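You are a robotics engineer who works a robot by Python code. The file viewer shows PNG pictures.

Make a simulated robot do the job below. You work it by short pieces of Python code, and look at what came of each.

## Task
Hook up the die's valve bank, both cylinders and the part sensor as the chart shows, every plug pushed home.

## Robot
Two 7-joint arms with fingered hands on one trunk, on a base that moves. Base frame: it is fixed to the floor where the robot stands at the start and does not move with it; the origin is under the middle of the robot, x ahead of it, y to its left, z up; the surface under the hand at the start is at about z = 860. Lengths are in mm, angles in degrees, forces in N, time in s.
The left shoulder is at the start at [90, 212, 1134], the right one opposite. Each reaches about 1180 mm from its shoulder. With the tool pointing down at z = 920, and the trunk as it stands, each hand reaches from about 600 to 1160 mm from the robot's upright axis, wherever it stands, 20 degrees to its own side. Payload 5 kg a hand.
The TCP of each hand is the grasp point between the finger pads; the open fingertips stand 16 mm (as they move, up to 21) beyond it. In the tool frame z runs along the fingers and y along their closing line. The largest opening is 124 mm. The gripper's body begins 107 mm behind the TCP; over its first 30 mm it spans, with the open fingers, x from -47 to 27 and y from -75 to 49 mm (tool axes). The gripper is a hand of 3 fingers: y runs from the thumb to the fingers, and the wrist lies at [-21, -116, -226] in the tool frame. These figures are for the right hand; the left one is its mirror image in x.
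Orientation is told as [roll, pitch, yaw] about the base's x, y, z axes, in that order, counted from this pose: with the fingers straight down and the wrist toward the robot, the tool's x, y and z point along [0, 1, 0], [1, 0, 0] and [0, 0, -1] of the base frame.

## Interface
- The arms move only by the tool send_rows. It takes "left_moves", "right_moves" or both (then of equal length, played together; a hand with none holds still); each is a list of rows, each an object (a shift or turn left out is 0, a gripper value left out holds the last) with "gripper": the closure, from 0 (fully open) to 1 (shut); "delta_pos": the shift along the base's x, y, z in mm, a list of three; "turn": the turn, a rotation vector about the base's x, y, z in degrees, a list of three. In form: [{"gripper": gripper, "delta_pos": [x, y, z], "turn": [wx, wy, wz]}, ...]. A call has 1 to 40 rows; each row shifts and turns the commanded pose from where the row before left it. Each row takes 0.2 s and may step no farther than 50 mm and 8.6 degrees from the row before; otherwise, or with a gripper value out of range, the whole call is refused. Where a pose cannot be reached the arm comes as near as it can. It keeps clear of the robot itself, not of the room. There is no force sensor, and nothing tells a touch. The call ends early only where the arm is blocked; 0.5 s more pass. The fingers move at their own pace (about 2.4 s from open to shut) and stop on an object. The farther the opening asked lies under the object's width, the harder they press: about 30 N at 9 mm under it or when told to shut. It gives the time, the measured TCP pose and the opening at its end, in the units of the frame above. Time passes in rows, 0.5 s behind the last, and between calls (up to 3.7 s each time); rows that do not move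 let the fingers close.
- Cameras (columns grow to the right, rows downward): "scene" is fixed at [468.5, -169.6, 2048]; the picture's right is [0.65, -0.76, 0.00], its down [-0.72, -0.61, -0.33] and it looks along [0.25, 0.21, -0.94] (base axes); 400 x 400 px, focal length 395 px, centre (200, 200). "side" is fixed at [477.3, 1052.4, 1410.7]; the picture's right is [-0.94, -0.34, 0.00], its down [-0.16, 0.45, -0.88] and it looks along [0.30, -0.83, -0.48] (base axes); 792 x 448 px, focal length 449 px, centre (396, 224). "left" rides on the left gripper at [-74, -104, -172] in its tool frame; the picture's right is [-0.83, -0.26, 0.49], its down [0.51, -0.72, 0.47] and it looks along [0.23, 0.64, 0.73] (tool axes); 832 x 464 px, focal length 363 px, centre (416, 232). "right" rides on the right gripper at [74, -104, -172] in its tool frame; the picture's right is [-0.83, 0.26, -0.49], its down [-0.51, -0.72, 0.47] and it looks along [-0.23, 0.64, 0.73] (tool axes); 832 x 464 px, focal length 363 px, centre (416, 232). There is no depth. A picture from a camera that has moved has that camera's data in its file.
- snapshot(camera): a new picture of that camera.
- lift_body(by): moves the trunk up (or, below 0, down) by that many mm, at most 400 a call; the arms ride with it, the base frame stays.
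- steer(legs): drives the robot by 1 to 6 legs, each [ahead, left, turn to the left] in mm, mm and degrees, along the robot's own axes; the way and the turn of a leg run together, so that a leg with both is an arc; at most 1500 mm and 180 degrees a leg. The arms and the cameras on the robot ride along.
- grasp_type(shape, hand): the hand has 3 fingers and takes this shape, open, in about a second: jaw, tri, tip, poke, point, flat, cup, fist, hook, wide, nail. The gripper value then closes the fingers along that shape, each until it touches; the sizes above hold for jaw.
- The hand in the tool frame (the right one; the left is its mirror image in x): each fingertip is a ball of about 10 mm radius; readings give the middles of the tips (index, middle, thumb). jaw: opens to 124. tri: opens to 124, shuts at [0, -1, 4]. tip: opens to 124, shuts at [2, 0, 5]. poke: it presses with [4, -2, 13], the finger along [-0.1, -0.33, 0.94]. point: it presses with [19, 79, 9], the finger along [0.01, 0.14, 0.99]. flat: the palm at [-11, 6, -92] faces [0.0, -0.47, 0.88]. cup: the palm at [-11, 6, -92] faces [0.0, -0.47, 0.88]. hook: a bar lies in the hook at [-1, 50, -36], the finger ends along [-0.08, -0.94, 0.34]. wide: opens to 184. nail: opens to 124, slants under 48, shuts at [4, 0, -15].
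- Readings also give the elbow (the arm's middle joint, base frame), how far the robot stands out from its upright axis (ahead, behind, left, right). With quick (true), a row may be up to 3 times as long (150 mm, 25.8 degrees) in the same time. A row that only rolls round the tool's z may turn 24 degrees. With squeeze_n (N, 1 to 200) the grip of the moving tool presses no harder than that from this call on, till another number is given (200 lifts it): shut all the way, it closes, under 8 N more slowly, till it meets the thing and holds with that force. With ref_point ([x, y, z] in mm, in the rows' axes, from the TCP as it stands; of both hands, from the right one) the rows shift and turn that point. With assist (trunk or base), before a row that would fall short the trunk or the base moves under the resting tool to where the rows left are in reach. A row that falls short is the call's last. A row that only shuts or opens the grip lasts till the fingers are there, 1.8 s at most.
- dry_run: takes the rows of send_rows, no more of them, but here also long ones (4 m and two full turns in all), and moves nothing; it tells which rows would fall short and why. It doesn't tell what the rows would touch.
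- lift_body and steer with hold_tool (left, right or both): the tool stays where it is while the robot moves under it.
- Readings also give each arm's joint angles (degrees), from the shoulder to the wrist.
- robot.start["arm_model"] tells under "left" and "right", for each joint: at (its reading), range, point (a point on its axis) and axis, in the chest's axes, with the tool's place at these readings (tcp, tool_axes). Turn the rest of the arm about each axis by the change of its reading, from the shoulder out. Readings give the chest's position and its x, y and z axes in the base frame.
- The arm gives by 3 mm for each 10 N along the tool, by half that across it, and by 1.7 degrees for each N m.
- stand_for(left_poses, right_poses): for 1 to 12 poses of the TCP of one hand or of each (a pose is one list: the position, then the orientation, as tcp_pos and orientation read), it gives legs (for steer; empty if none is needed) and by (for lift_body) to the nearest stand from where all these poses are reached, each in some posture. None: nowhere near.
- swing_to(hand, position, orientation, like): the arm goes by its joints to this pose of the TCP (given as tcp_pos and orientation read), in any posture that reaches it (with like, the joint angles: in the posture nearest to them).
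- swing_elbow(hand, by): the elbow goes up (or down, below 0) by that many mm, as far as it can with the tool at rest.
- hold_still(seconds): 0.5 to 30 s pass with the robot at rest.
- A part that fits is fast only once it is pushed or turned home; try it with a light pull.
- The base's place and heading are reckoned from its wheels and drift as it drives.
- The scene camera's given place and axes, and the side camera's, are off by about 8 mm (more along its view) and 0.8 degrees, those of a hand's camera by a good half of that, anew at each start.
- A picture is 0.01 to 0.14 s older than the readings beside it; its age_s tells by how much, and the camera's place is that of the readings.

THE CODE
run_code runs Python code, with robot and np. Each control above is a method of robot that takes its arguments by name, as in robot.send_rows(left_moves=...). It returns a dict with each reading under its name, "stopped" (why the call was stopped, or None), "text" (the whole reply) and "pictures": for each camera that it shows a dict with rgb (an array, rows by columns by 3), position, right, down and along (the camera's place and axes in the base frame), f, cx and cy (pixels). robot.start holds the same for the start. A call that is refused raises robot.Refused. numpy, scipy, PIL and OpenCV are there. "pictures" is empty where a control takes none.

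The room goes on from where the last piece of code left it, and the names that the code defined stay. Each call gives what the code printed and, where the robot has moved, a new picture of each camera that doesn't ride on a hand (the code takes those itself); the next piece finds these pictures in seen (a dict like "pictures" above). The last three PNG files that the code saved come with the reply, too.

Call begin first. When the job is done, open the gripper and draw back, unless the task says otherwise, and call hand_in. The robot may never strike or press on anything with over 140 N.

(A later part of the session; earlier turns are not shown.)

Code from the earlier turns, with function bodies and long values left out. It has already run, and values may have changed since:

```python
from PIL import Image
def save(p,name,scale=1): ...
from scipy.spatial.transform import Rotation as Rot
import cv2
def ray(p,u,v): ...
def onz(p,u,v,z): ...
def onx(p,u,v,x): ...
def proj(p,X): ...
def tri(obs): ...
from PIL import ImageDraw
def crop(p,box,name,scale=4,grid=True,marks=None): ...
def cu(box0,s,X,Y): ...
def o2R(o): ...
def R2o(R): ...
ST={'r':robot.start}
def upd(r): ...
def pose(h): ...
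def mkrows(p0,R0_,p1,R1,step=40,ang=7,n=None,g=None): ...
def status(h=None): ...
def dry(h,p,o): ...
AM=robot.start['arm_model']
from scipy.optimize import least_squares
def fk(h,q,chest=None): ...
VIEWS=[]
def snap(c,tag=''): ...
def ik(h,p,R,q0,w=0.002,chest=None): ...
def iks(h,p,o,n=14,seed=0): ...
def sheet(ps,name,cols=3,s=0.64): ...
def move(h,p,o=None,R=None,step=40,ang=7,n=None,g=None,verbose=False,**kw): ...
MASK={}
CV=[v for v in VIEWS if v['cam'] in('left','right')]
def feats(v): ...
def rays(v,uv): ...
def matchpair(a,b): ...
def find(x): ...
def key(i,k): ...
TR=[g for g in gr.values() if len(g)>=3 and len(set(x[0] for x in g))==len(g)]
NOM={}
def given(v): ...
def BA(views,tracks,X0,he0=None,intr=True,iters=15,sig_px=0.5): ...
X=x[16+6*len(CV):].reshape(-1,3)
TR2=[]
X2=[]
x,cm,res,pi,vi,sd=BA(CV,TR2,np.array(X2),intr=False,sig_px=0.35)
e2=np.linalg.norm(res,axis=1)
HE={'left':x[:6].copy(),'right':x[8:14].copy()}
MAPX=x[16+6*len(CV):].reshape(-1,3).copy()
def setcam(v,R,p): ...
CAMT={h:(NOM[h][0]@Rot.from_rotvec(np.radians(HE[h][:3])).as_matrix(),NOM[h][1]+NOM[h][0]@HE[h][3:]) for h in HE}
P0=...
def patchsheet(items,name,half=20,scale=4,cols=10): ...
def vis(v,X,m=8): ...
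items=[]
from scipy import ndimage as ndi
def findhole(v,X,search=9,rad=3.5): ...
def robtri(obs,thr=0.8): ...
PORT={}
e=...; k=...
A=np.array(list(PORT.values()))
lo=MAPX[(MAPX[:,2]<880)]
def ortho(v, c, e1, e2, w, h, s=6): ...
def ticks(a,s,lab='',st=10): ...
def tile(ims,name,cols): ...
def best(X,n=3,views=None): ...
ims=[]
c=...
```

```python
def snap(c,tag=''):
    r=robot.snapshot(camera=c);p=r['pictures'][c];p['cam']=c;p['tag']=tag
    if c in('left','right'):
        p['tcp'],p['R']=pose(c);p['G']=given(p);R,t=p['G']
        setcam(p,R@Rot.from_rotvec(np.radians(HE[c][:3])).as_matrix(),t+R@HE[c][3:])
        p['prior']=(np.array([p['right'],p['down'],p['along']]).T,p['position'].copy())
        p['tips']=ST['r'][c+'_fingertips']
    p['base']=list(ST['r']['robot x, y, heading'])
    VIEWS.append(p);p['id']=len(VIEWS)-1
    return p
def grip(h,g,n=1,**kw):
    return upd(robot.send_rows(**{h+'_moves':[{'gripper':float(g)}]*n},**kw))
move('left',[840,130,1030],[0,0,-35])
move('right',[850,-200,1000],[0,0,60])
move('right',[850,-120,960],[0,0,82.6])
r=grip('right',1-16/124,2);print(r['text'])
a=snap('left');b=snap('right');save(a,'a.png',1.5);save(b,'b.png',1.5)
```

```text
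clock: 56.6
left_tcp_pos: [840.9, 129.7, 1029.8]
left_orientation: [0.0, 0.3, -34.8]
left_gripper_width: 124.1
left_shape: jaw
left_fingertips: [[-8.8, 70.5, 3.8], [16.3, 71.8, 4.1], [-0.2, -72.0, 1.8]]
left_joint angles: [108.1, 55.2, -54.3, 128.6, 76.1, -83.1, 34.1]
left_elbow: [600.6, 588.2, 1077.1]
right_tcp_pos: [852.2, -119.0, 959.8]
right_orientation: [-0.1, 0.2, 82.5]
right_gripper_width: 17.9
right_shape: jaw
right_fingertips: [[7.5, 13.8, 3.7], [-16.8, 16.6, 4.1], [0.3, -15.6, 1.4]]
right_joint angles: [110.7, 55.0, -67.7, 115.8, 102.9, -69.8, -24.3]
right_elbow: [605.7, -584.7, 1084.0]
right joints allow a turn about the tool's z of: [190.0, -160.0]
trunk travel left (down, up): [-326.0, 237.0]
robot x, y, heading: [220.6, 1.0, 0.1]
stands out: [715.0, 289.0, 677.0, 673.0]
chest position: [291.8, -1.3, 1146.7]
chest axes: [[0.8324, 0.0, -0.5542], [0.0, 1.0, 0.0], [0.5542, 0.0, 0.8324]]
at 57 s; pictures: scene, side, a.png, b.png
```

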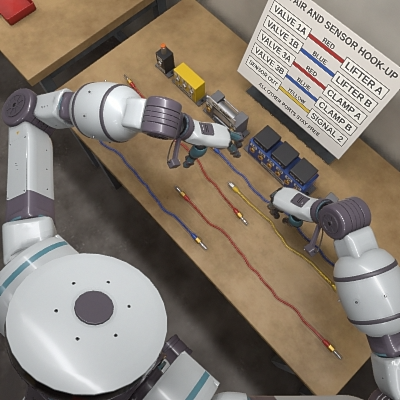

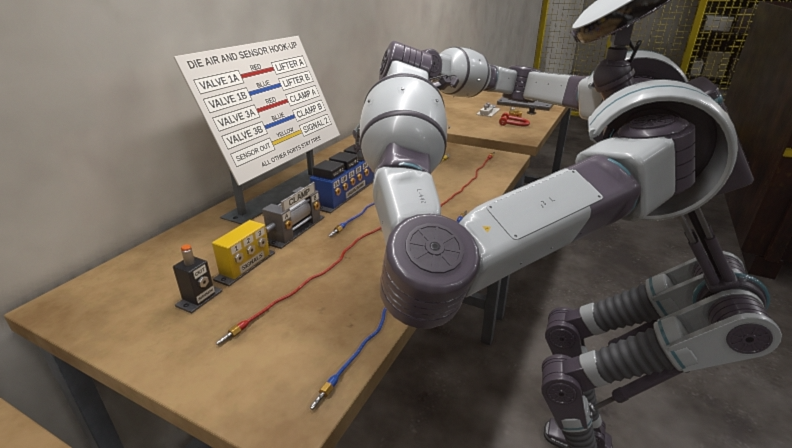

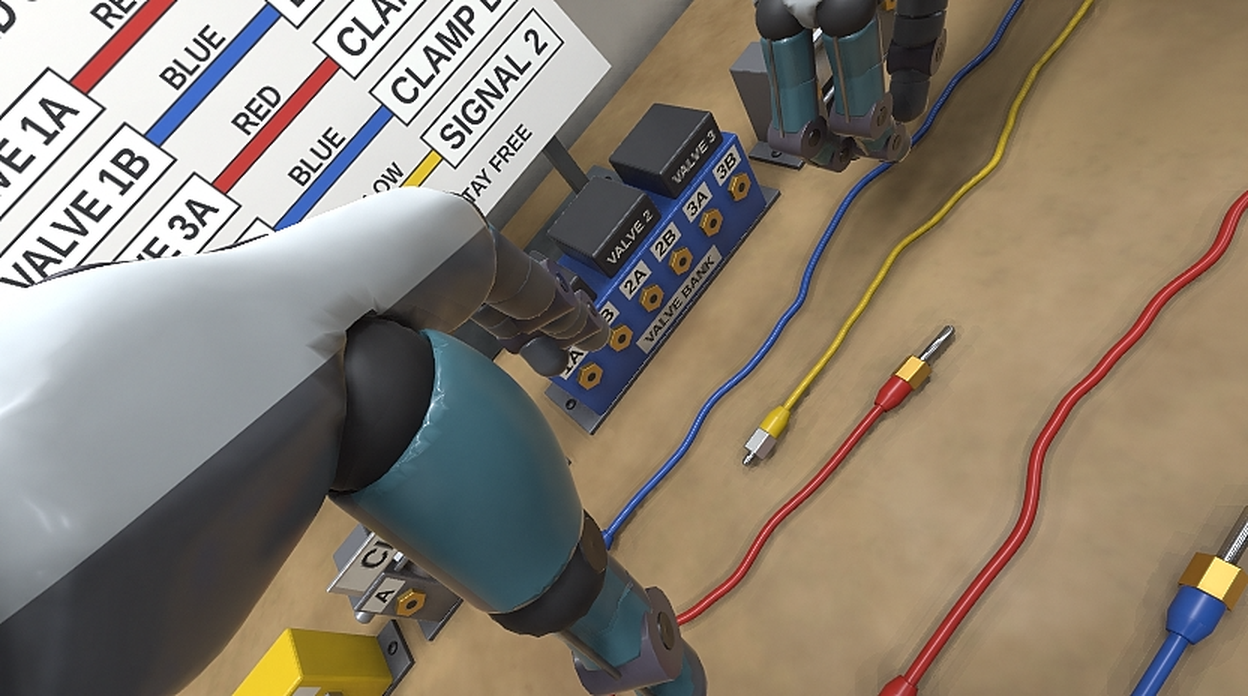

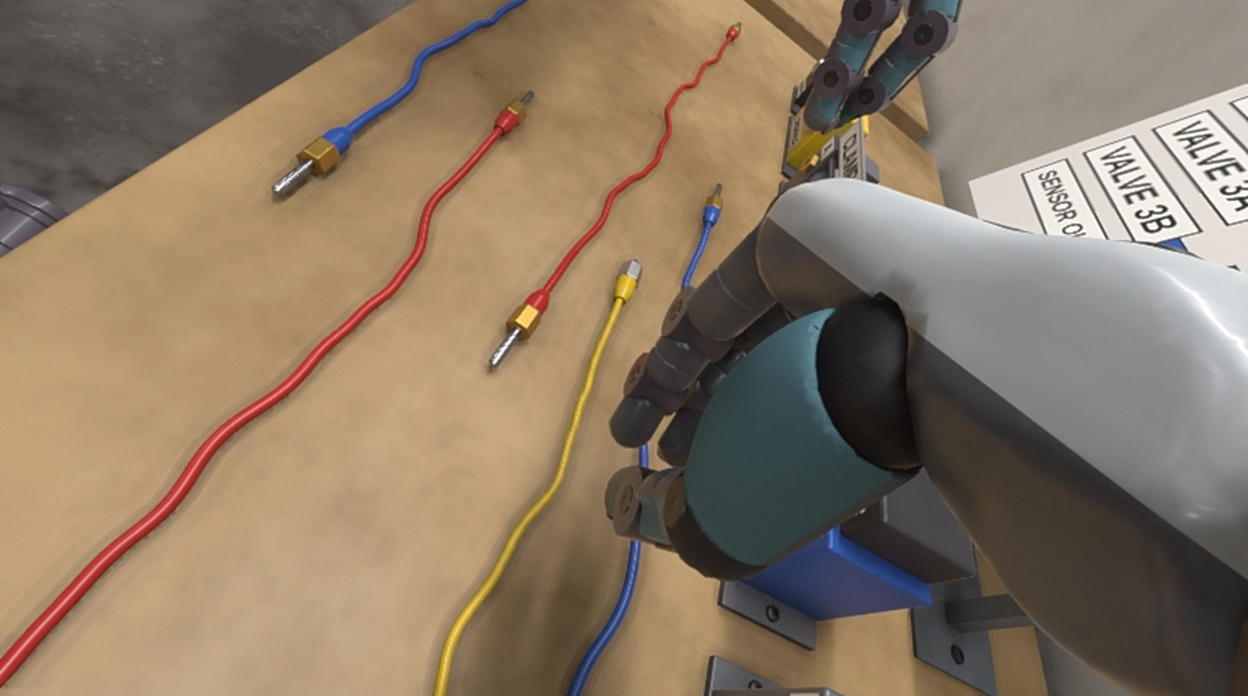

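```python
YAW=-7.4
EX=np.array([np.cos(np.radians(YAW)),np.sin(np.radians(YAW)),0]);EY=np.array([-EX[1],EX[0],0]);EZ=np.array([0,0,1.]);DF=np.array([EX,EY,EZ]).T
O=np.array([PORT['v1A'][0],PORT['v1A'][1],0])
def dev(X): return (np.array(X)-O)@DF
def undev(d): return O+np.array(d)@DF.T
print({k:dev(v).round(1).tolist() for k,v in PORT.items()})
ch=dev(MAPX[MAPX[:,2]>1000]);c=np.polyfit(ch[:,2],ch[:,0],1);print('chart d at z=985,1200',np.polyval(c,[985,1200]),ch.min(0),ch.max(0))
CH=c
def spheres(h,p,R,q=None,shape='jaw',tips=None):
    s=1 if h=='right' else -1
    L=[([-21*s,-116,-226],60),([74*s,-104,-172],28),([40*s,-110,-200],25),([-10*s,-70,-170],50),([-8*s,-25,-125],45),([-5*s,20,-100],38),([0,-45,-85],26)]
    if shape=='fist': L+=[([0,25,-55],40),([0,-30,-50],35)]
    else:
        for t in (tips if tips is not None else ST['r'][h+'_fingertips']):
            t=np.array(t);L+=[(t,11),(t*[1,0.75,0]+[0,np.sign(t[1])*25,-35],18),(t*[1,0.4,0]+[0,np.sign(t[1])*30,-65],20)]
    out=[(p+R@np.array(a,float),r) for a,r in L]
    if q is not None:
        pts=fk(h,q)[2]
        out+=[(pts[3],85),(pts[5],60),(pts[4],70),(0.5*(pts[4]+pts[5]),85),(0.25*pts[4]+0.75*pts[5],70),(0.5*(pts[2]+pts[3]),65)]
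    return out
def envclear(sph):
    m=1e9
    for c,r in sph:
        d=dev(c)
        if c[0]+r>600: m=min(m,c[2]-r-875 if c[0]>600 else np.hypot(max(c[2]-875,0),600-c[0])-r)
        if -450<d[1]<520: m=min(m,np.hypot(max(0,-d[0]),max(0,c[2]-972))-r)
        m=min(m,(np.polyval(CH,max(c[2],985))-d[0])*0.9-r)
    return m
def selfclear(a,b): return min(np.linalg.norm(x-y)-r-s for x,r in a for y,s in b)
def cursph(h):
    p,R=pose(h);return spheres(h,p,R,np.array(ST['r'][h+'_joint angles']),ST['r'][h+'_shape'])
def lookat(h,T,C,pix,roll):
    Rc0,tc=CAMT[h]
    dc=np.array([(pix[0]-415.5)/362.6,(pix[1]-231.5)/362.6,1]);dc/=np.linalg.norm(dc);dt=Rc0@dc
    dw=np.array(T,float)-C;dw/=np.linalg.norm(dw)
    Rr=Rot.align_vectors([dw,[0,0,-1]],[dt,[0,0,1]],weights=[1e6,1])[0]
    R=(Rot.from_rotvec(dw*np.radians(roll))*Rr).as_matrix()
    return np.array(C)-R@tc,R
def planview(h,T,dirs,dists=(240,280,330),pixs=None,rolls=(-40,-20,0,20,40),minclear=25,n=3,other=None):
    o='left' if h=='right' else 'right';so=cursph(o) if other is None else other
    q0=np.array(ST['r'][h+'_joint angles']);p0,R0_=pose(h);out=[]
    if pixs is None: pixs=[(560,200),(600,300),(500,110),(680,200)]
    if h=='right': pixs=[(831-a,b) for a,b in pixs]
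    cand=[]
    for az,el in dirs:
        # az: 0 = straight in front of the ports, + = from the left
        d=(-EX*np.cos(np.radians(az))+EY*np.sin(np.radians(az)))*np.cos(np.radians(el))+EZ*np.sin(np.radians(el))
        for ds in dists:
            for pix in pixs:
                for ro in rolls:
                    p,R=lookat(h,T,np.array(T)+d*ds,pix,ro)
                    s=spheres(h,p,R,None,ST['r'][h+'_shape'])
                    cl=min(envclear(s),selfclear(s,so))
                    if cl>minclear: cand.append((ds+0.6*np.degrees(Rot.from_matrix(R@R0_.T).magnitude())-0.3*min(cl,60),az,el,ds,pix,ro,p,R))
    cand.sort(key=lambda c:c[0])
    for c in cand[:40]:
        p,R=c[-2:];q,e=ik(h,p,R,q0)
        if e>0.1: continue
        s=spheres(h,p,R,q,ST['r'][h+'_shape']);cl=(envclear(s),selfclear(s,so))
        rg=np.array(AM[h]['range']);mg=np.minimum(q-rg[:,0],rg[:,1]-q).min()
        if min(cl)>minclear and mg>3:
            out.append((p,R));print(c[1:6],p.round(),R2o(R).round(),q.round(),np.round(cl))
            if len(out)>=n: break
    return out
move('right',[850,-150,960],[0,0,20])
T=pose('right')[0]
c1=planview('left',T,[(70,15),(60,20),(75,25)],dists=(260,300,350))
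```

```text
{'v1A': [0.0, 0.0, 909.4], 'v1B': [0.0, -36.0, 909.3], 'v2A': [0.1, -74.0, 909.3], 'v2B': [0.1, -110.0, 909.3], 'v3A': [0.2, -148.0, 909.3], 'v3B': [0.3, -184.0, 909.3], 'cA': [0.1, 201.9, 909.3], 'cB': [-0.1, 93.9, 909.5], 'lA': [0.4, -278.0, 909.2], 'lB': [0.5, -386.0, 909.3], 's1': [-0.4, 356.5, 910.0], 's2': [-0.3, 322.7, 909.8], 's3': [5.4, 290.5, 903.7]}
chart d at z=985,1200 [131.2 226.9] [ 136.2 -194.1 1000.1] [ 242.4  184.4 1236.4]
(60, 20, 300, (500, 110), 40) [ 915.    2. 1003.] [ 36. -17. -84.] [102.  49. -61. 127.  60. -49. -12.] [53. 28.]
(60, 20, 350, (680, 200), 20) [ 907.   75. 1007.] [ -8. -40. -39.] [ 80.  59. -44. 130.  51. -35.  33.] [ 36. 144.]
(60, 20, 350, (500, 110), 0) [863.  60. 948.] [ -3. -19. -58.] [ 91.  56. -53. 126.  79. -51.   6.] [37. 96.]
at 59 s; pictures: scene, side
```

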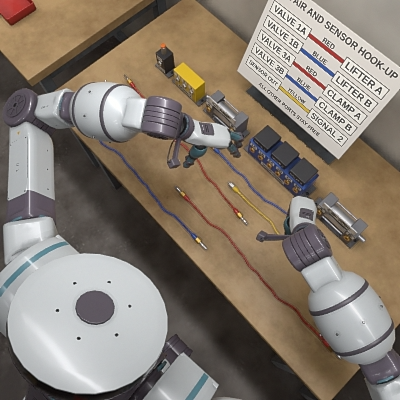

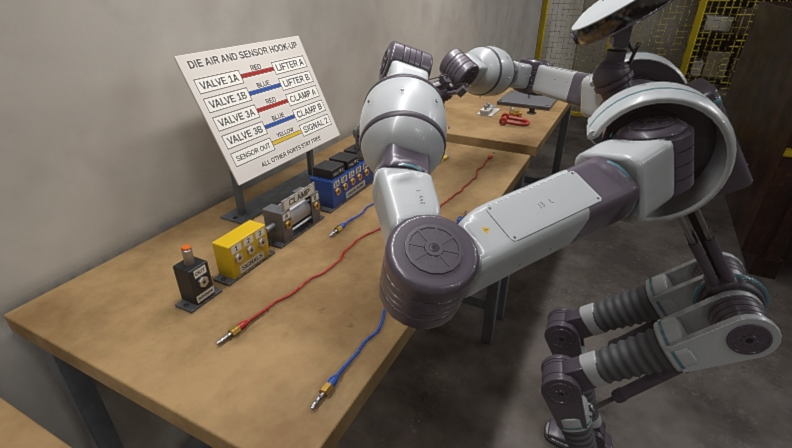

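```python
move('left',c1[1][0],R=c1[1][1]);status('left')
ims=[];FS={}
for sh in ['jaw','tri','tip','nail']:
    if sh!='jaw': upd(robot.grasp_type(shape=sh,hand='right'))
    r=grip('right',1-16/124,3);print(sh,r['right_gripper_width'],r['right_fingertips'])
    v=snap('left');FS[sh]=v;p,R=pose('right')
    ims.append(ticks(ortho(v,p+R@[0,0,-35],R@[0,-1,0],R@[0,0,1],150,130,4),4,sh+' (centre z=-35)'))
tile(ims,'a.png',2);save(v,'b.png')
```

```text
left [907.3, 75.4, 1006.7] [-8.0, -39.6, -38.5] w 124.1 q [82.8, 60.3, -47.0, 130.2, 50.2, -33.6, 34.5] elbow [524.1, 612.9, 981.8]
t 60.8 base [220.6, 1.0, 0.1] chest [293.2, -1.7, 1146.9]
jaw 15.0 [[9.3, 16.9, 4.9], [-15.6, 17.0, 5.4], [-0.5, -18.7, 3.2]]
tri 17.1 [[12.0, 18.1, 5.4], [-12.3, 16.7, 3.9], [0.0, -18.5, 2.8]]
tip 17.2 [[2.1, 17.7, 4.6], [-12.8, -4.1, -57.4], [-0.4, -19.0, 3.2]]
nail 15.3 [[4.7, 17.9, -14.9], [-12.8, -4.1, -57.4], [3.7, -19.7, -16.3]]
at 73 s; pictures: scene, side, a.png, b.png
```

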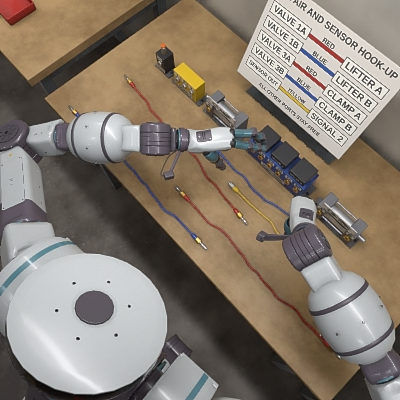

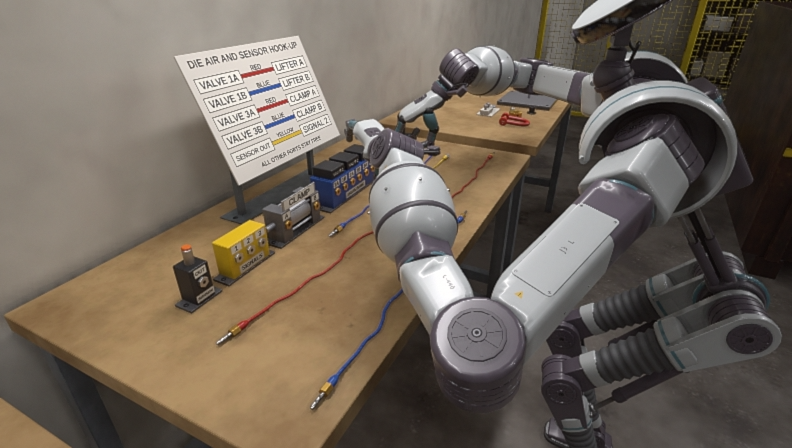

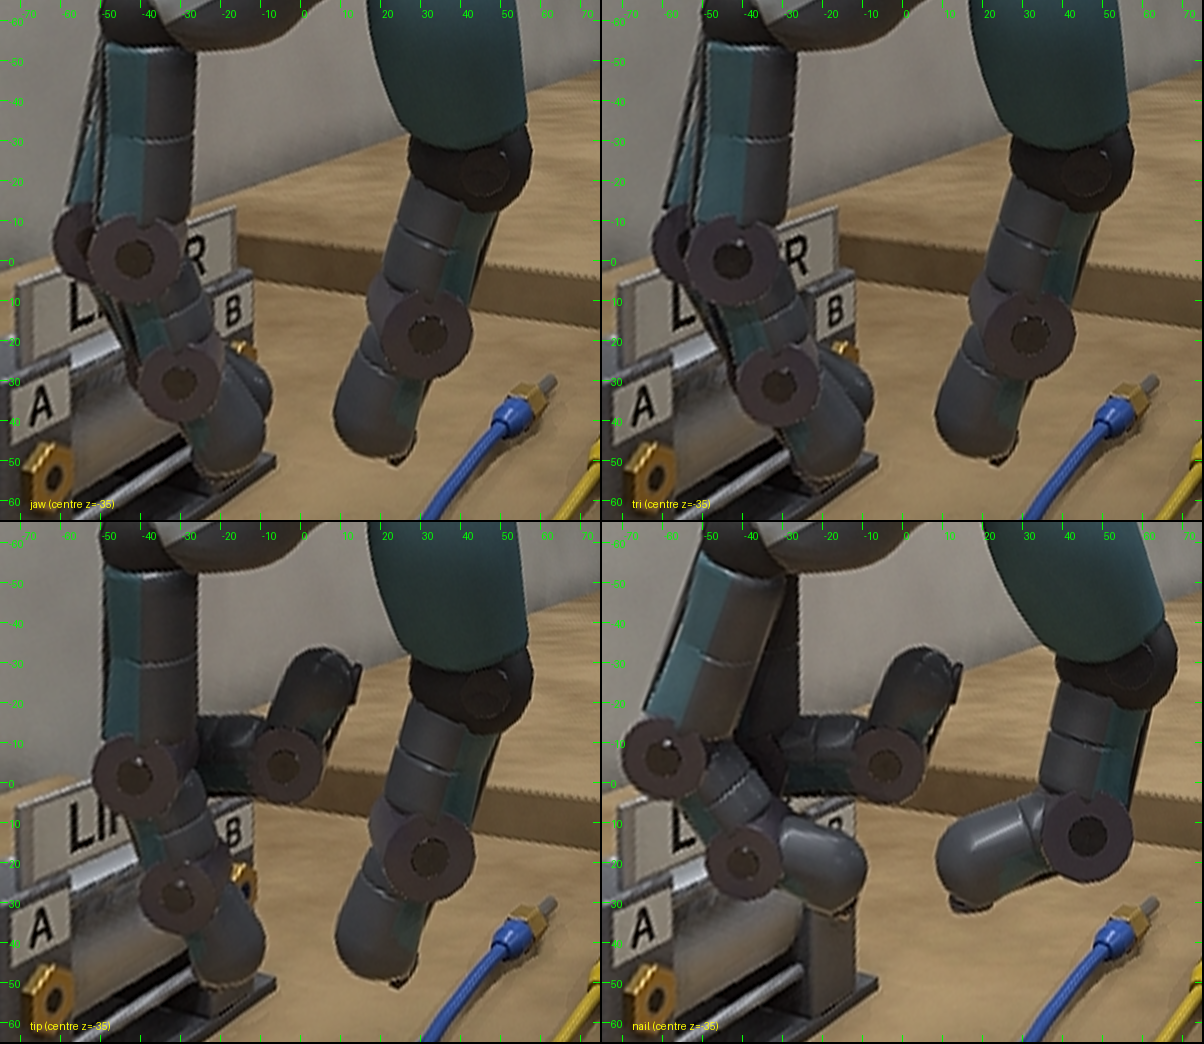

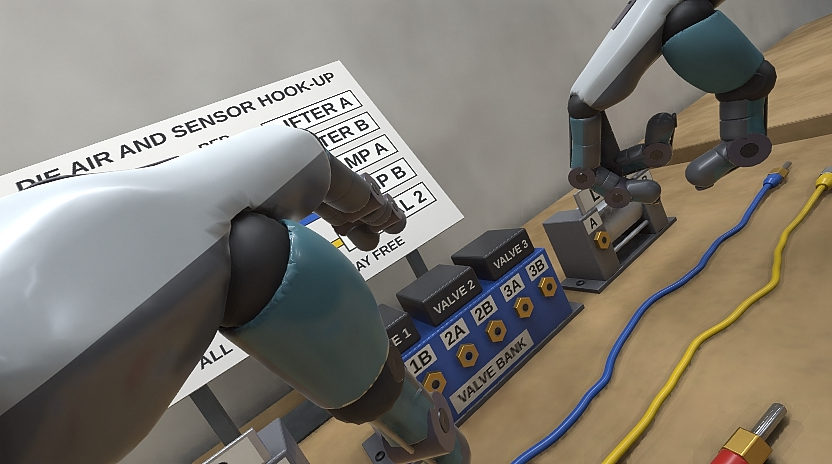

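```python
# landmarks with plane normals
nch=undev([-1,0,CH[0]])-O;nch/=np.linalg.norm(nch)
LM=[]
for t,X in zip(TR2,MAPX):
    d=dev(X)
    if X[2]>985 and abs(d[0]-np.polyval(CH,X[2]))<8: n=nch
    elif -3<d[0]<12 and 868<X[2]<972: n=-EX
    elif X[2]<866 and d[0]>-6: n=EZ
    else: continue
    if any(np.linalg.norm(X-l['X'])<2 for l in LM): continue
    LM.append(dict(X=X,n=n,obs=[(CV[o[0]],np.array(o[1:])) for o in t]))
for k in PORT:
    if k[0]!='s': LM.append(dict(X=PORT[k],n=-EX,obs=[(v,proj(v,PORT[k])) for v in CV if vis(v,PORT[k],15)]))
print(len(LM),sum(l['n'] is nch for l in LM),sum(l['n'] is EZ for l in LM))
def gray(v):
    if 'g' not in v: v['g']=cv2.cvtColor(v['rgb'],cv2.COLOR_RGB2GRAY).astype(np.float32)
    return v['g']
def Rof(v): return np.array([v['right'],v['down'],v['along']]).T
def matchLM(v,search=6,hp=7,lms=None):
    out=[];g=gray(v);R=Rof(v)
    a,b=np.meshgrid(np.arange(-hp,hp+1.),np.arange(-hp,hp+1.))
    for l in (lms or LM):
        X=l['X']
        if (X-v['position'])@v['along']<60: continue
        u=proj(v,X);m=hp+search+2
        if not(m<u[0]<831-m and m<u[1]<463-m): continue
        dv=X-v['position'];dist=np.linalg.norm(dv);dv=dv/dist
        if -dv@l['n']<0.2: continue
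        rv,ru=min(l['obs'],key=lambda o:-((X-o[0]['position'])@dv)/np.linalg.norm(X-o[0]['position'])+0.15*np.log(np.linalg.norm(X-o[0]['position'])/dist))
        D=np.stack([(u[0]+a-v['cx'])/v['f'],(u[1]+b-v['cy'])/v['f'],np.ones_like(a)],-1)@R.T
        P=v['position']+D*(((X-v['position'])@l['n'])/(D@l['n']))[...,None]
        Q=(P-rv['position'])@Rof(rv);mu=rv['cx']+rv['f']*Q[...,0]/Q[...,2];mv=rv['cy']+rv['f']*Q[...,1]/Q[...,2]
        T=cv2.remap(gray(rv),mu.astype(np.float32),mv.astype(np.float32),cv2.INTER_CUBIC)
        if T.std()<5: continue
        S=cv2.getRectSubPix(g,(2*(hp+search)+1,)*2,(float(u[0]),float(u[1])))
        C=cv2.matchTemplate(S,T,cv2.TM_CCOEFF_NORMED);j,i=np.unravel_index(C.argmax(),C.shape)
        if C[j,i]<0.8 or i in(0,2*search) or j in(0,2*search): continue
        gx=(C[j,i+1]-C[j,i-1])/2;gy=(C[j+1,i]-C[j-1,i])/2
        Hs=np.array([[C[j,i+1]+C[j,i-1]-2*C[j,i],(C[j+1,i+1]+C[j-1,i-1]-C[j+1,i-1]-C[j-1,i+1])/4],[0,C[j+1,i]+C[j-1,i]-2*C[j,i]]]);Hs[1,0]=Hs[0,1]
        if np.linalg.eigvalsh(Hs).max()>-0.02: continue
        s=-np.linalg.solve(Hs,[gx,gy])
        if np.abs(s).max()>1: continue
        out.append((X,u+[i-search,j-search]+s))
    return out
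MB={'R':np.eye(3),'t':np.zeros(3)}   # map <- base
def localize(v,search=6,sp_=0.9,sr=0.1,quiet=False):
    Rp=MB['R']@v['prior'][0];pp=MB['R']@v['prior'][1]+MB['t'];setcam(v,Rp,pp);x=np.zeros(6);n=0;rms=0
    for s in (search,3):
        M=matchLM(v,s)
        if len(M)<4: break
        XX=np.array([m[0] for m in M]);U=np.array([m[1] for m in M])
        def rp(x):
            Q=(XX-pp-x[3:])@(Rot.from_rotvec(np.radians(x[:3])).as_matrix()@Rp)
            return Q[:,:2]/Q[:,2:]*v['f']+[415.5,231.5]-U
        for c in (4,1.5,0.6,0.5):
            w=1/np.sqrt(1+(np.linalg.norm(rp(x),axis=1)/c)**2)
            x=least_squares(lambda x:np.r_[(rp(x)*w[:,None]).ravel()/0.35,x[:3]/sr,x[3:]/sp_],x).x
        setcam(v,Rot.from_rotvec(np.radians(x[:3])).as_matrix()@Rp,pp+x[3:])
        e=np.linalg.norm(rp(x),axis=1);n=(e<1).sum();rms=np.median(e)
    Rt=Rof(v)@CAMT[v['cam']][0].T;v['mR']=Rt;v['mtcp']=v['position']-Rt@CAMT[v['cam']][1]
    if not quiet: print('loc',v['id'],v['cam'],'n',n,'med',round(rms,2),'corr',np.round(x,2).tolist())
    return v
for k in FS: localize(FS[k])
upd(robot.grasp_type(shape='tri',hand='right'))
move('right',[850,-400,1000],[0,0,-5]);v=localize(snap('right'))
c=np.array([865,-430,867.])
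tile([ticks(ortho(w,c,[0,-1,0],[-1,0,0],110,60,5),5,'%d %s'%(w['id'],(w['position']-c).round())) for w in [v]+best(c,3)],'a.png',2);save(v,'b.png');status()
```

```text
489 236 11
loc 24 left n 147 med 0.24 corr [0.1, 0.05, 0.06, 0.24, -0.51, 0.61]
loc 25 left n 149 med 0.24 corr [0.1, 0.04, 0.06, 0.26, -0.54, 0.66]
loc 26 left n 144 med 0.24 corr [0.08, 0.05, 0.04, 0.35, -0.36, 0.66]
loc 27 left n 144 med 0.23 corr [0.08, 0.06, 0.03, 0.37, -0.28, 0.69]
loc 28 right n 40 med 0.21 corr [0.03, 0.0, 0.07, -0.45, 0.71, -0.13]
left [907.0, 75.9, 1005.4] [-8.0, -39.6, -38.5] w 124.1 q [82.0, 60.2, -47.1, 130.0, 49.6, -33.2, 34.5] elbow [515.9, 613.3, 983.6]
right [851.5, -400.8, 999.7] [-0.1, 0.4, -4.8] w 115.1 q [111.6, 83.4, -65.1, 126.7, 69.4, -76.7, 48.9] elbow [398.1, -686.8, 1137.0]
t 76.2 base [220.6, 1.0, 0.1] chest [293.0, -1.5, 1151.3]
at 76 s; pictures: scene, side, a.png, b.png
```

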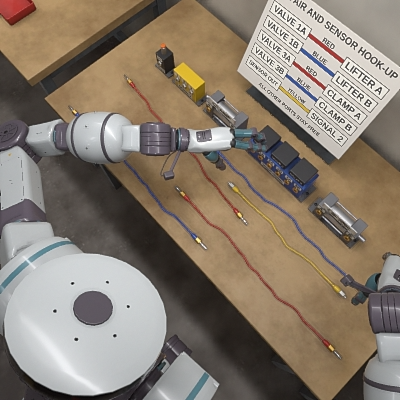

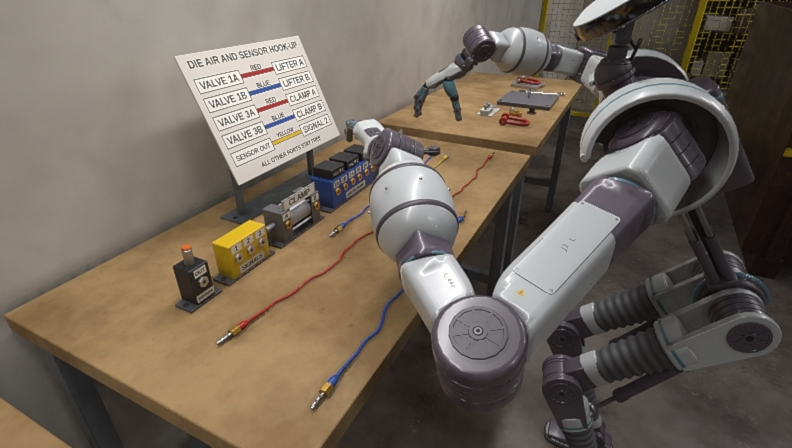

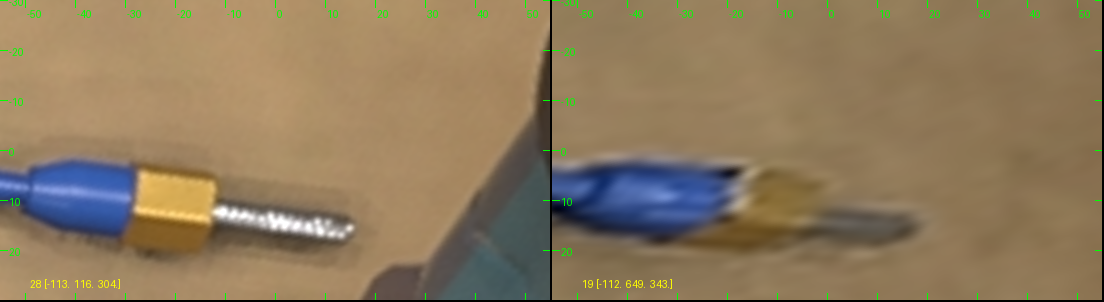

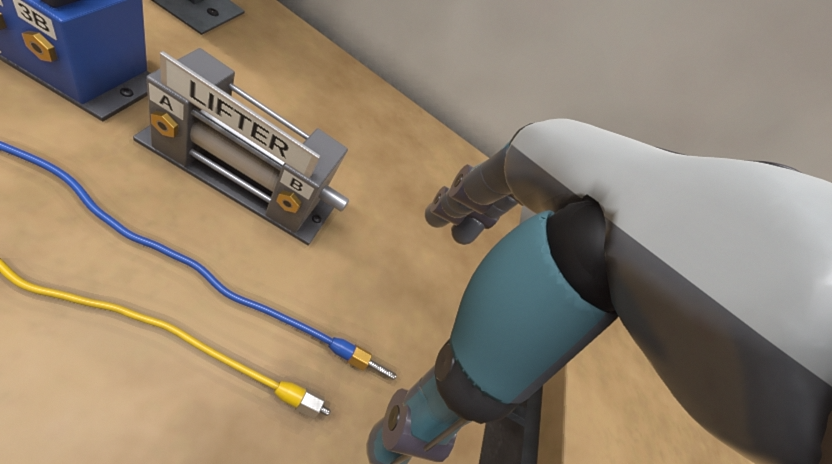

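```python
def rel(h,dp=(0,0,0),rv=(0,0,0),n=None,step=30,ang=6,g=None,**kw):
    dp=np.array(dp,float);rv=np.array(rv,float)
    if n is None: n=int(max(1,np.ceil(np.linalg.norm(dp)/step),np.ceil(np.linalg.norm(rv)/ang)))
    row={'delta_pos':(dp/n).tolist(),'turn':(rv/n).tolist()}
    if g is not None: row['gripper']=float(g)
    r=upd(robot.send_rows(**{h+'_moves':[row]*n},**kw))
    ex=[l for l in r['text'].split('\n') if not l.startswith(('left_','right_','clock','trunk tr','robot x','stands','chest','left joints','right joints'))]
    if ex: print(ex)
    return r
def m2b(p,R=None):
    q=MB['R'].T@(np.array(p,float)-MB['t'])
    return q if R is None else (q,MB['R'].T@R)
def mmove(h,p,R,**kw):
    q,Q=m2b(p,R);return move(h,q,R=Q,**kw)
def gripR(h,a):
    # tool axes for a plug pointing along a (toward the middle finger), fingers down
    a=np.array(a,float);a/=np.linalg.norm(a);x=-a if h=='right' else a
    z=np.array([0,0,-1.]);z=z-x*(x@z);z/=np.linalg.norm(z)
    return np.array([x,np.cross(z,x),z]).T
def plugfrom(c,tip,rear,stem=30):
    t=np.array(c,float)+[-tip[1],-tip[0],0];r=np.array(c,float)+[-rear[1],-rear[0],0]
    a=(t-r);L=np.linalg.norm(a);a/=L;H=(t+r)/2+a*(36-stem)/2
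    print('len',round(L,1),'H',H,'dir',round(np.degrees(np.arctan2(a[1],a[0])),1));return H,a
H,a=plugfrom(c,(14.5,15.5),(-51.5,7.8))
SG=19.5
Rg=gripR('right',a);Pg=H-a*SG;Pg[2]=877
G=lambda w:1-w/124
grip('right',G(28))
mmove('right',Pg+[0,0,60],Rg);mmove('right',Pg+[0,0,22],Rg,step=10)
v=localize(snap('right'));print(v['mtcp'],R2o(v['mR']),Pg,R2o(Rg));status('right');print(ST['r']['right_fingertips'])
def tipmarks(v): return [proj(v,v['mtcp']+v['mR']@np.array(t)) for t in v['tips']]
crop(v,(300,220,540,440),'a.png',4,marks=tipmarks(v)+[proj(v,H),proj(v,H-36*a)])
```

```text
len 66.4 H [ 853.  -414.5  867. ] dir -96.7
loc 29 right n 17 med 0.31 corr [-0.1, 0.04, -0.0, 0.81, -0.13, -1.56]
[ 853.6 -394.6  899.4] [-0.   0.2 -6.6] [ 855.3 -395.1  877. ] [ 0.   0.  -6.7]
right [853.8, -394.6, 900.5] [0.1, 0.2, -6.6] w 28.0 q [103.5, 83.8, -69.7, 128.3, 58.6, -68.9, 56.0] elbow [393.6, -684.4, 1117.4]
t 82.6 base [220.6, 1.0, 0.1] chest [292.7, -2.0, 1144.5]
[[12.4, 23.6, 5.3], [-12.0, 24.2, 4.7], [-0.3, -24.1, 4.0]]
at 83 s; pictures: scene, side, a.png
```

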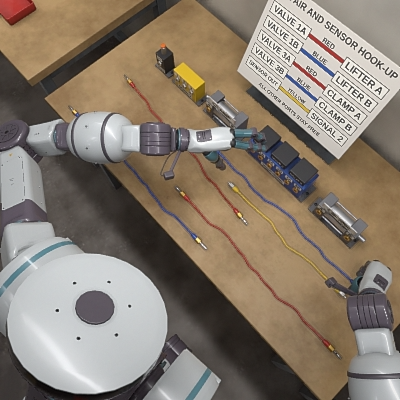

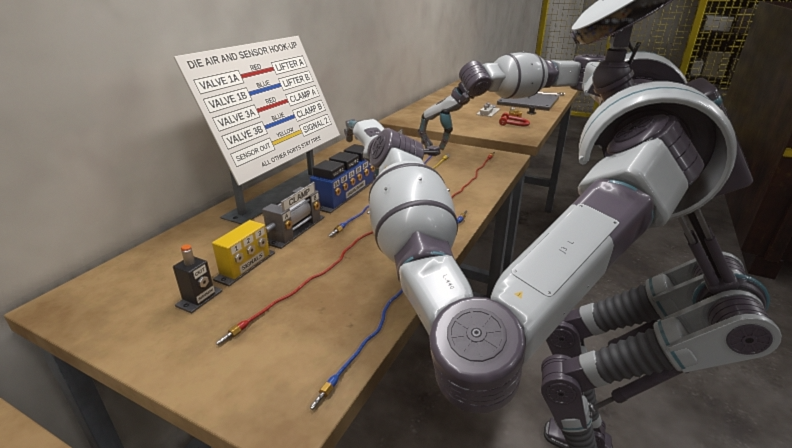

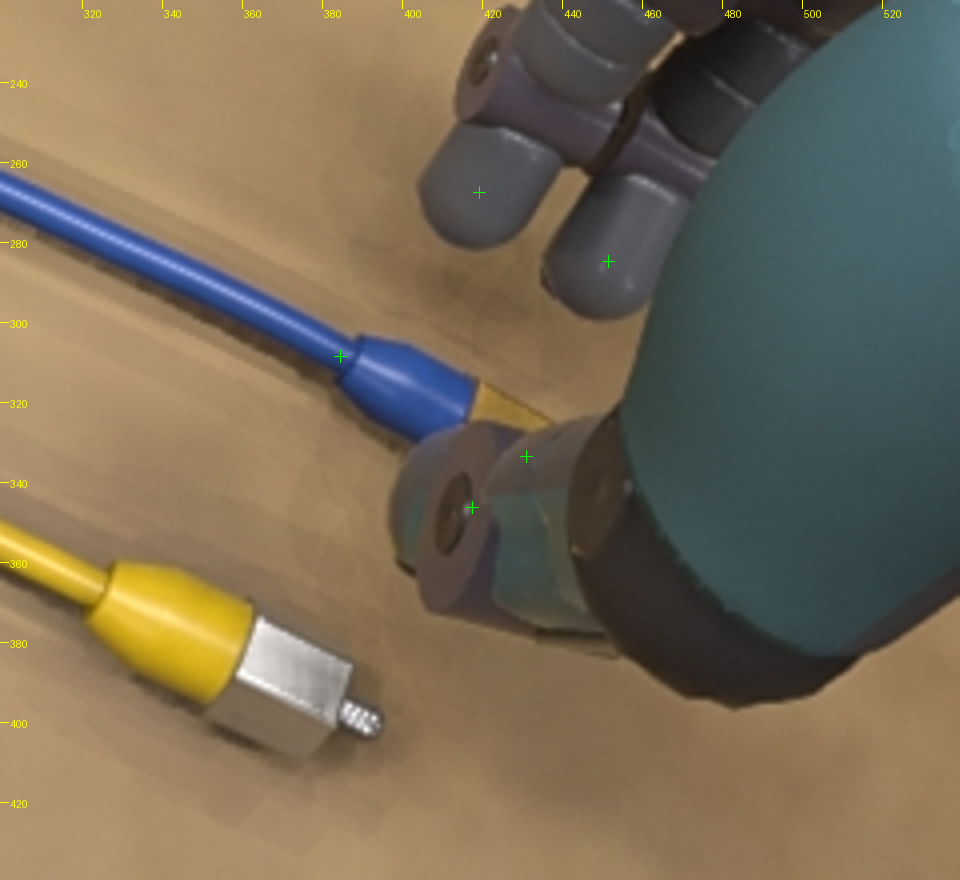

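```python
d=Pg-v['mtcp'];d[2]=876.5-v['mtcp'][2]-0.5
rel('right',d,n=4)
v=localize(snap('right'));print(v['mtcp'],R2o(v['mR']));status('right');print(ST['r']['right_fingertips'])
i1=crop(v,(320,230,500,400),None,4,marks=tipmarks(v))
r=grip('right',1,3,squeeze_n=20)
v=localize(snap('right'));print(v['mtcp'],R2o(v['mR']));status('right');print(ST['r']['right_fingertips'])
i2=crop(v,(320,230,500,400),None,4,marks=tipmarks(v))
tile([i1,i2],'a.png',2)
```

```text
loc 30 right n 9 med 0.33 corr [0.02, 0.0, -0.01, -0.11, 0.01, 0.29]
[ 854.6 -395.4  876.6] [ 0.1  0.2 -6.6]
right [854.7, -395.8, 876.5] [0.0, 0.2, -6.6] w 28.0 q [101.3, 83.6, -70.6, 127.9, 56.0, -66.8, 57.1] elbow [394.9, -685.0, 1113.0]
t 83.8 base [220.6, 1.0, 0.1] chest [292.6, -2.0, 1144.6]
[[12.4, 23.6, 5.3], [-12.0, 24.2, 4.7], [0.1, -24.3, 3.0]]
loc 31 right n 9 med 0.31 corr [0.01, 0.0, -0.0, -0.14, 0.04, 0.28]
[ 854.3 -395.2  876.9] [ 0.1  0.2 -6.6]
right [854.5, -395.6, 876.8] [0.1, 0.2, -6.6] w 8.4 q [101.3, 83.6, -70.6, 127.9, 56.1, -66.8, 57.1] elbow [394.9, -685.0, 1113.0]
t 84.9 base [220.6, 1.0, 0.1] chest [292.6, -1.9, 1144.6]
[[13.5, 12.2, 5.4], [-12.5, 12.8, 3.9], [-0.4, -18.6, 4.2]]
at 85 s; pictures: scene, side, a.png
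```

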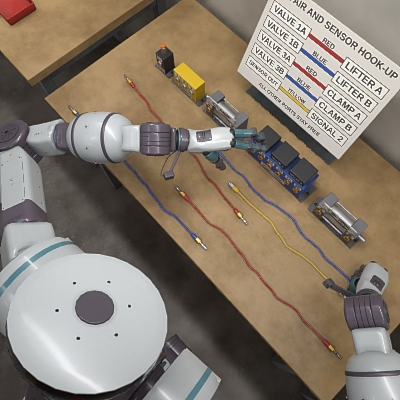

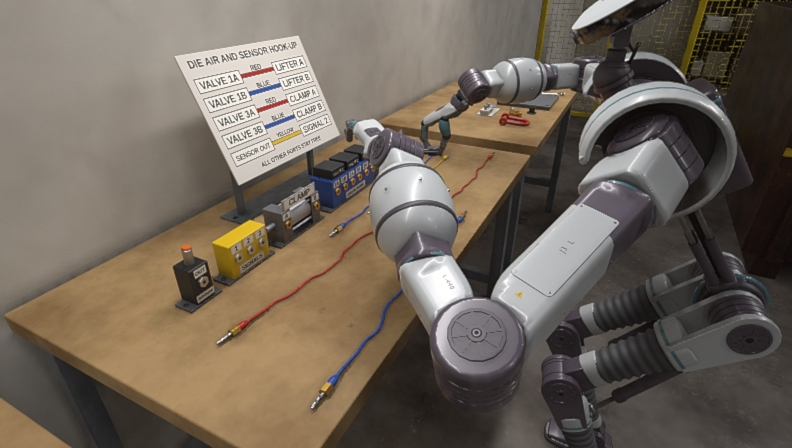

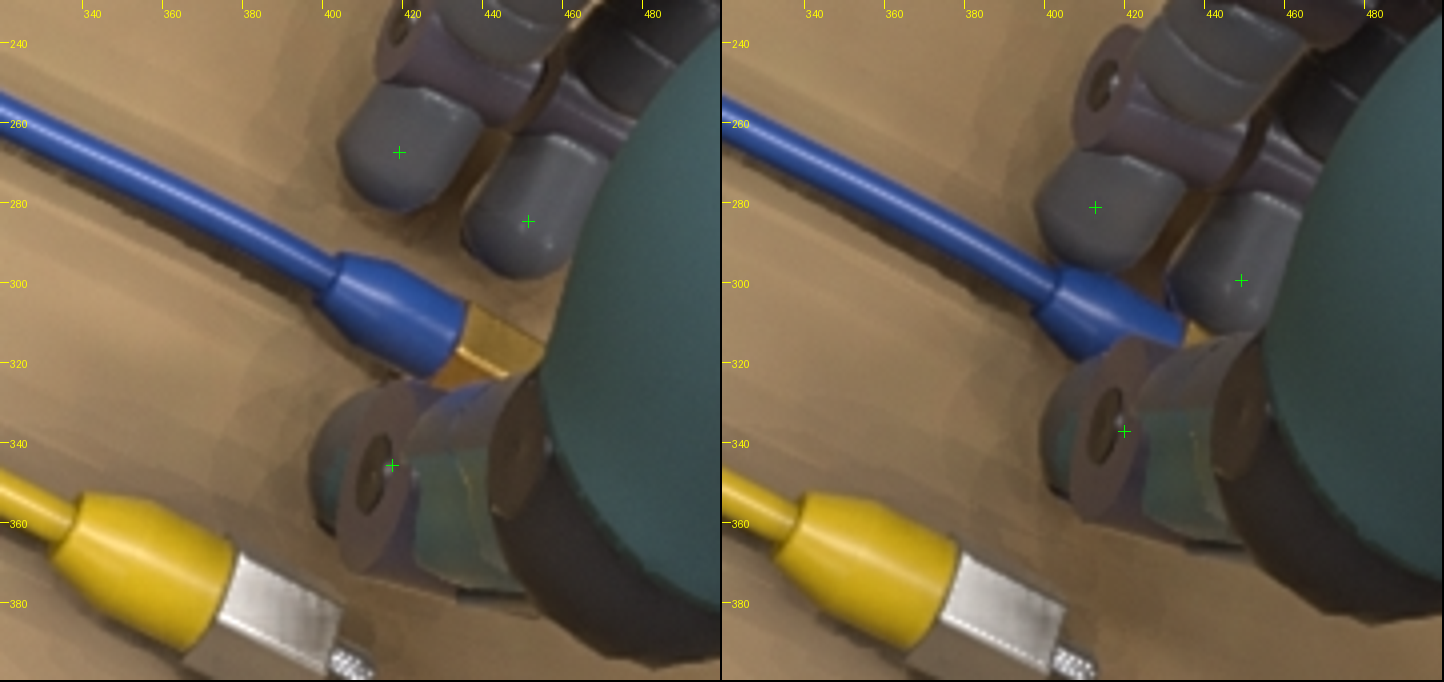

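```python
rel('right',[0,0,12],n=3)
v=localize(snap('right'));print(v['mtcp'],ST['r']['right_gripper_width'],ST['r']['right_fingertips'])
i1=crop(v,(320,230,500,400),None,4,marks=tipmarks(v))
rel('right',[0,5,28],n=4)
v=localize(snap('right'));print(v['mtcp'],ST['r']['right_gripper_width'],ST['r']['right_fingertips'])
i2=crop(v,(320,230,500,400),None,4,marks=tipmarks(v))
tile([i1,i2],'a.png',2)
```

```text
loc 32 right n 12 med 0.45 corr [0.01, 0.0, 0.01, -0.21, 0.41, -0.22]
[ 854.7 -395.2  887.4] 7.5 [[12.4, 12.3, 4.2], [-12.2, 11.9, 4.9], [-0.5, -17.4, 4.2]]
loc 33 right n 22 med 0.4 corr [-0.08, -0.0, 0.01, -0.06, -0.3, -0.09]
[ 855.2 -390.1  916. ] 7.9 [[12.4, 12.3, 4.2], [-12.2, 11.9, 4.9], [-0.1, -17.5, 2.6]]
at 87 s; pictures: scene, side, a.png
```

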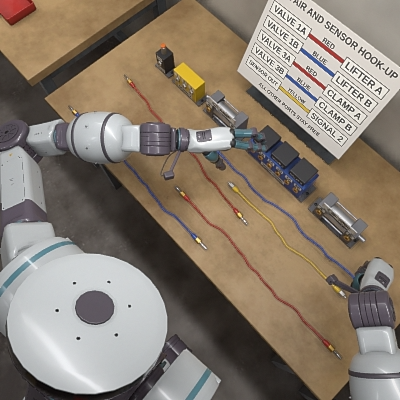

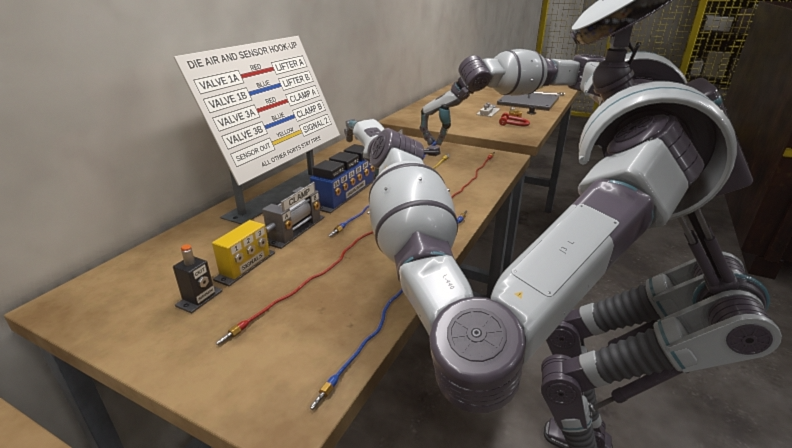

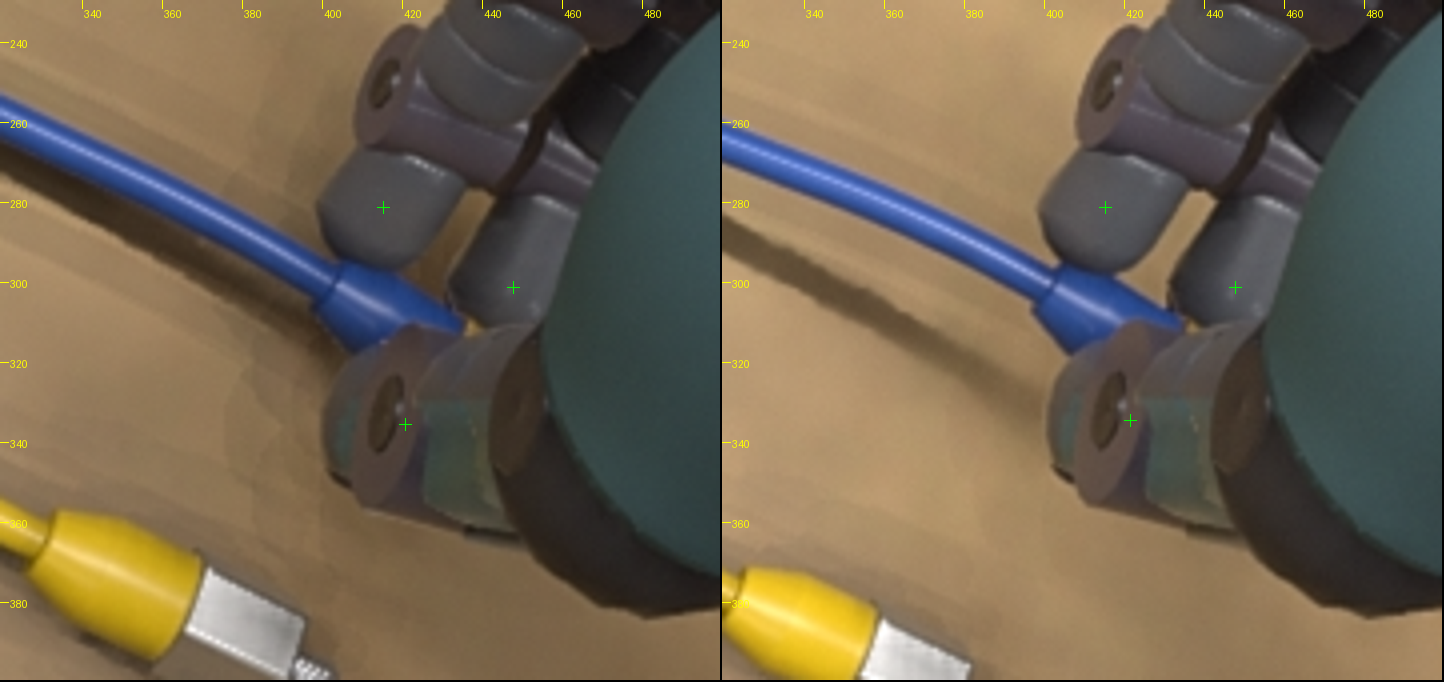

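```python
Ri=gripR('right',EX)
def prepose(port,gap,stem=30,sg=SG,dz=9.5): return PORT[port]-EX*(gap+stem+sg)+EZ*dz
p=prepose('lB',40);mmove('right',p+[0,-20,10],Ri,step=15,ang=5)
mmove('right',prepose('lB',25),Ri,step=10)
vo=localize(snap('right'));print(vo['mtcp'],R2o(vo['mR']),ST['r']['right_gripper_width'],ST['r']['right_fingertips']);status()
save(vo,'a.png')
T=PORT['lB']-EX*35
print('low');c1=planview('left',T,[(70,22),(60,22),(50,22),(75,30),(60,30)],dists=(250,290,330))
print('high');c2=planview('left',T,[(80,55),(70,60),(90,55),(60,55),(80,45)],dists=(280,330,380))
```

```text
loc 34 right n 134 med 0.19 corr [-0.01, 0.07, -0.05, -0.02, 0.3, -0.3]
[ 862.2 -289.2  919.5] [ 0.   0.2 82.4] 0.4 [[12.2, 3.4, 5.2], [-12.1, 4.1, 4.0], [-0.1, -6.0, 2.3]]
left [906.5, 75.3, 1006.3] [-7.9, -39.6, -38.5] w 124.1 q [83.2, 60.3, -47.0, 130.3, 50.2, -33.7, 34.7] elbow [522.3, 614.0, 981.7]
right [862.5, -288.6, 919.4] [-0.1, 0.1, 82.5] w 0.4 q [106.2, 69.6, -67.1, 109.5, 112.4, -71.5, -46.5] elbow [503.0, -649.4, 1083.3]
t 92.4 base [220.6, 1.0, 0.1] chest [292.8, -1.3, 1142.9]
low
(60, 30, 330, (600, 300), 40) [ 928. -189. 1048.] [ 31. -36. -96.] [104.  31. -65. 113.  70. -32. -17.] [28. 31.]
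high
(60, 55, 280, (680, 200), 40) [1009. -199. 1025.] [ 19. -10. -64.] [115.  17. -69.  98.  55. -67.  11.] [25. 88.]
(60, 55, 330, (600, 300), 0) [ 966. -191. 1036.] [ -4. -15. -52.] [113.  21. -65. 101.  66. -63.  26.] [43. 87.]
(60, 55, 330, (600, 300), -20) [ 955. -165. 1016.] [-15. -10. -34.] [108.  23. -61. 106.  59. -71.  46.] [38. 97.]
at 92 s; pictures: scene, side, a.png
```

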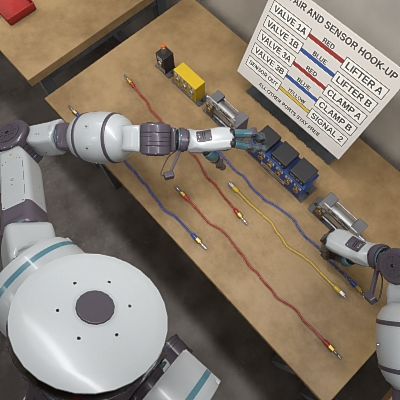

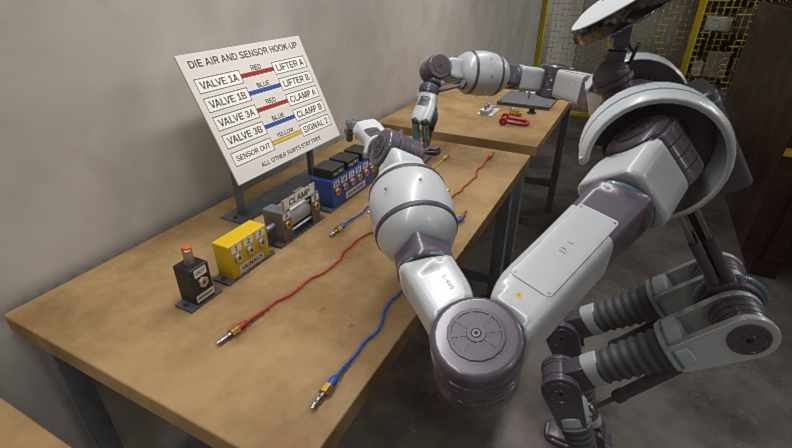

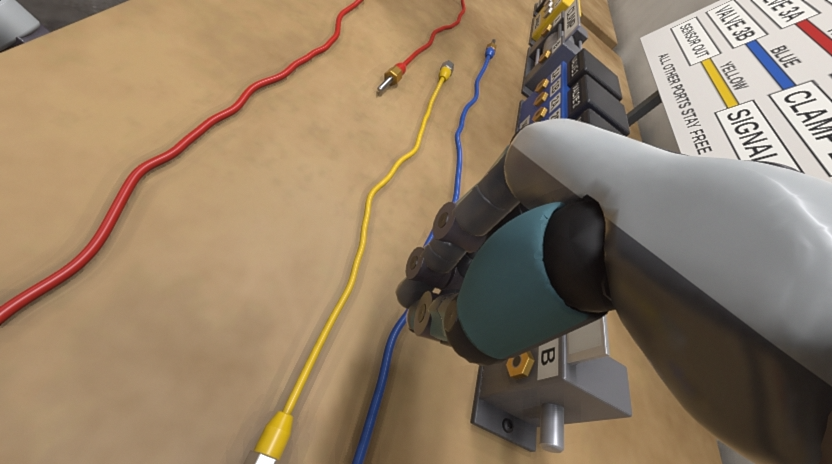

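```python
rel('right',[0,0,40]);grip('right',G(28))
move('right',[850,-420,980],[0,0,0])
v=localize(snap('right'));save(v,'b.png')
c=np.array([860,-420,867.])
tile([ticks(ortho(v,c,[0,-1,0],[-1,0,0],160,120,5),5)],'a.png',1)
```

```text
loc 35 right n 26 med 0.26 corr [-0.05, -0.02, -0.02, 0.12, -0.24, 0.42]
at 97 s; pictures: scene, side, b.png, a.png
```

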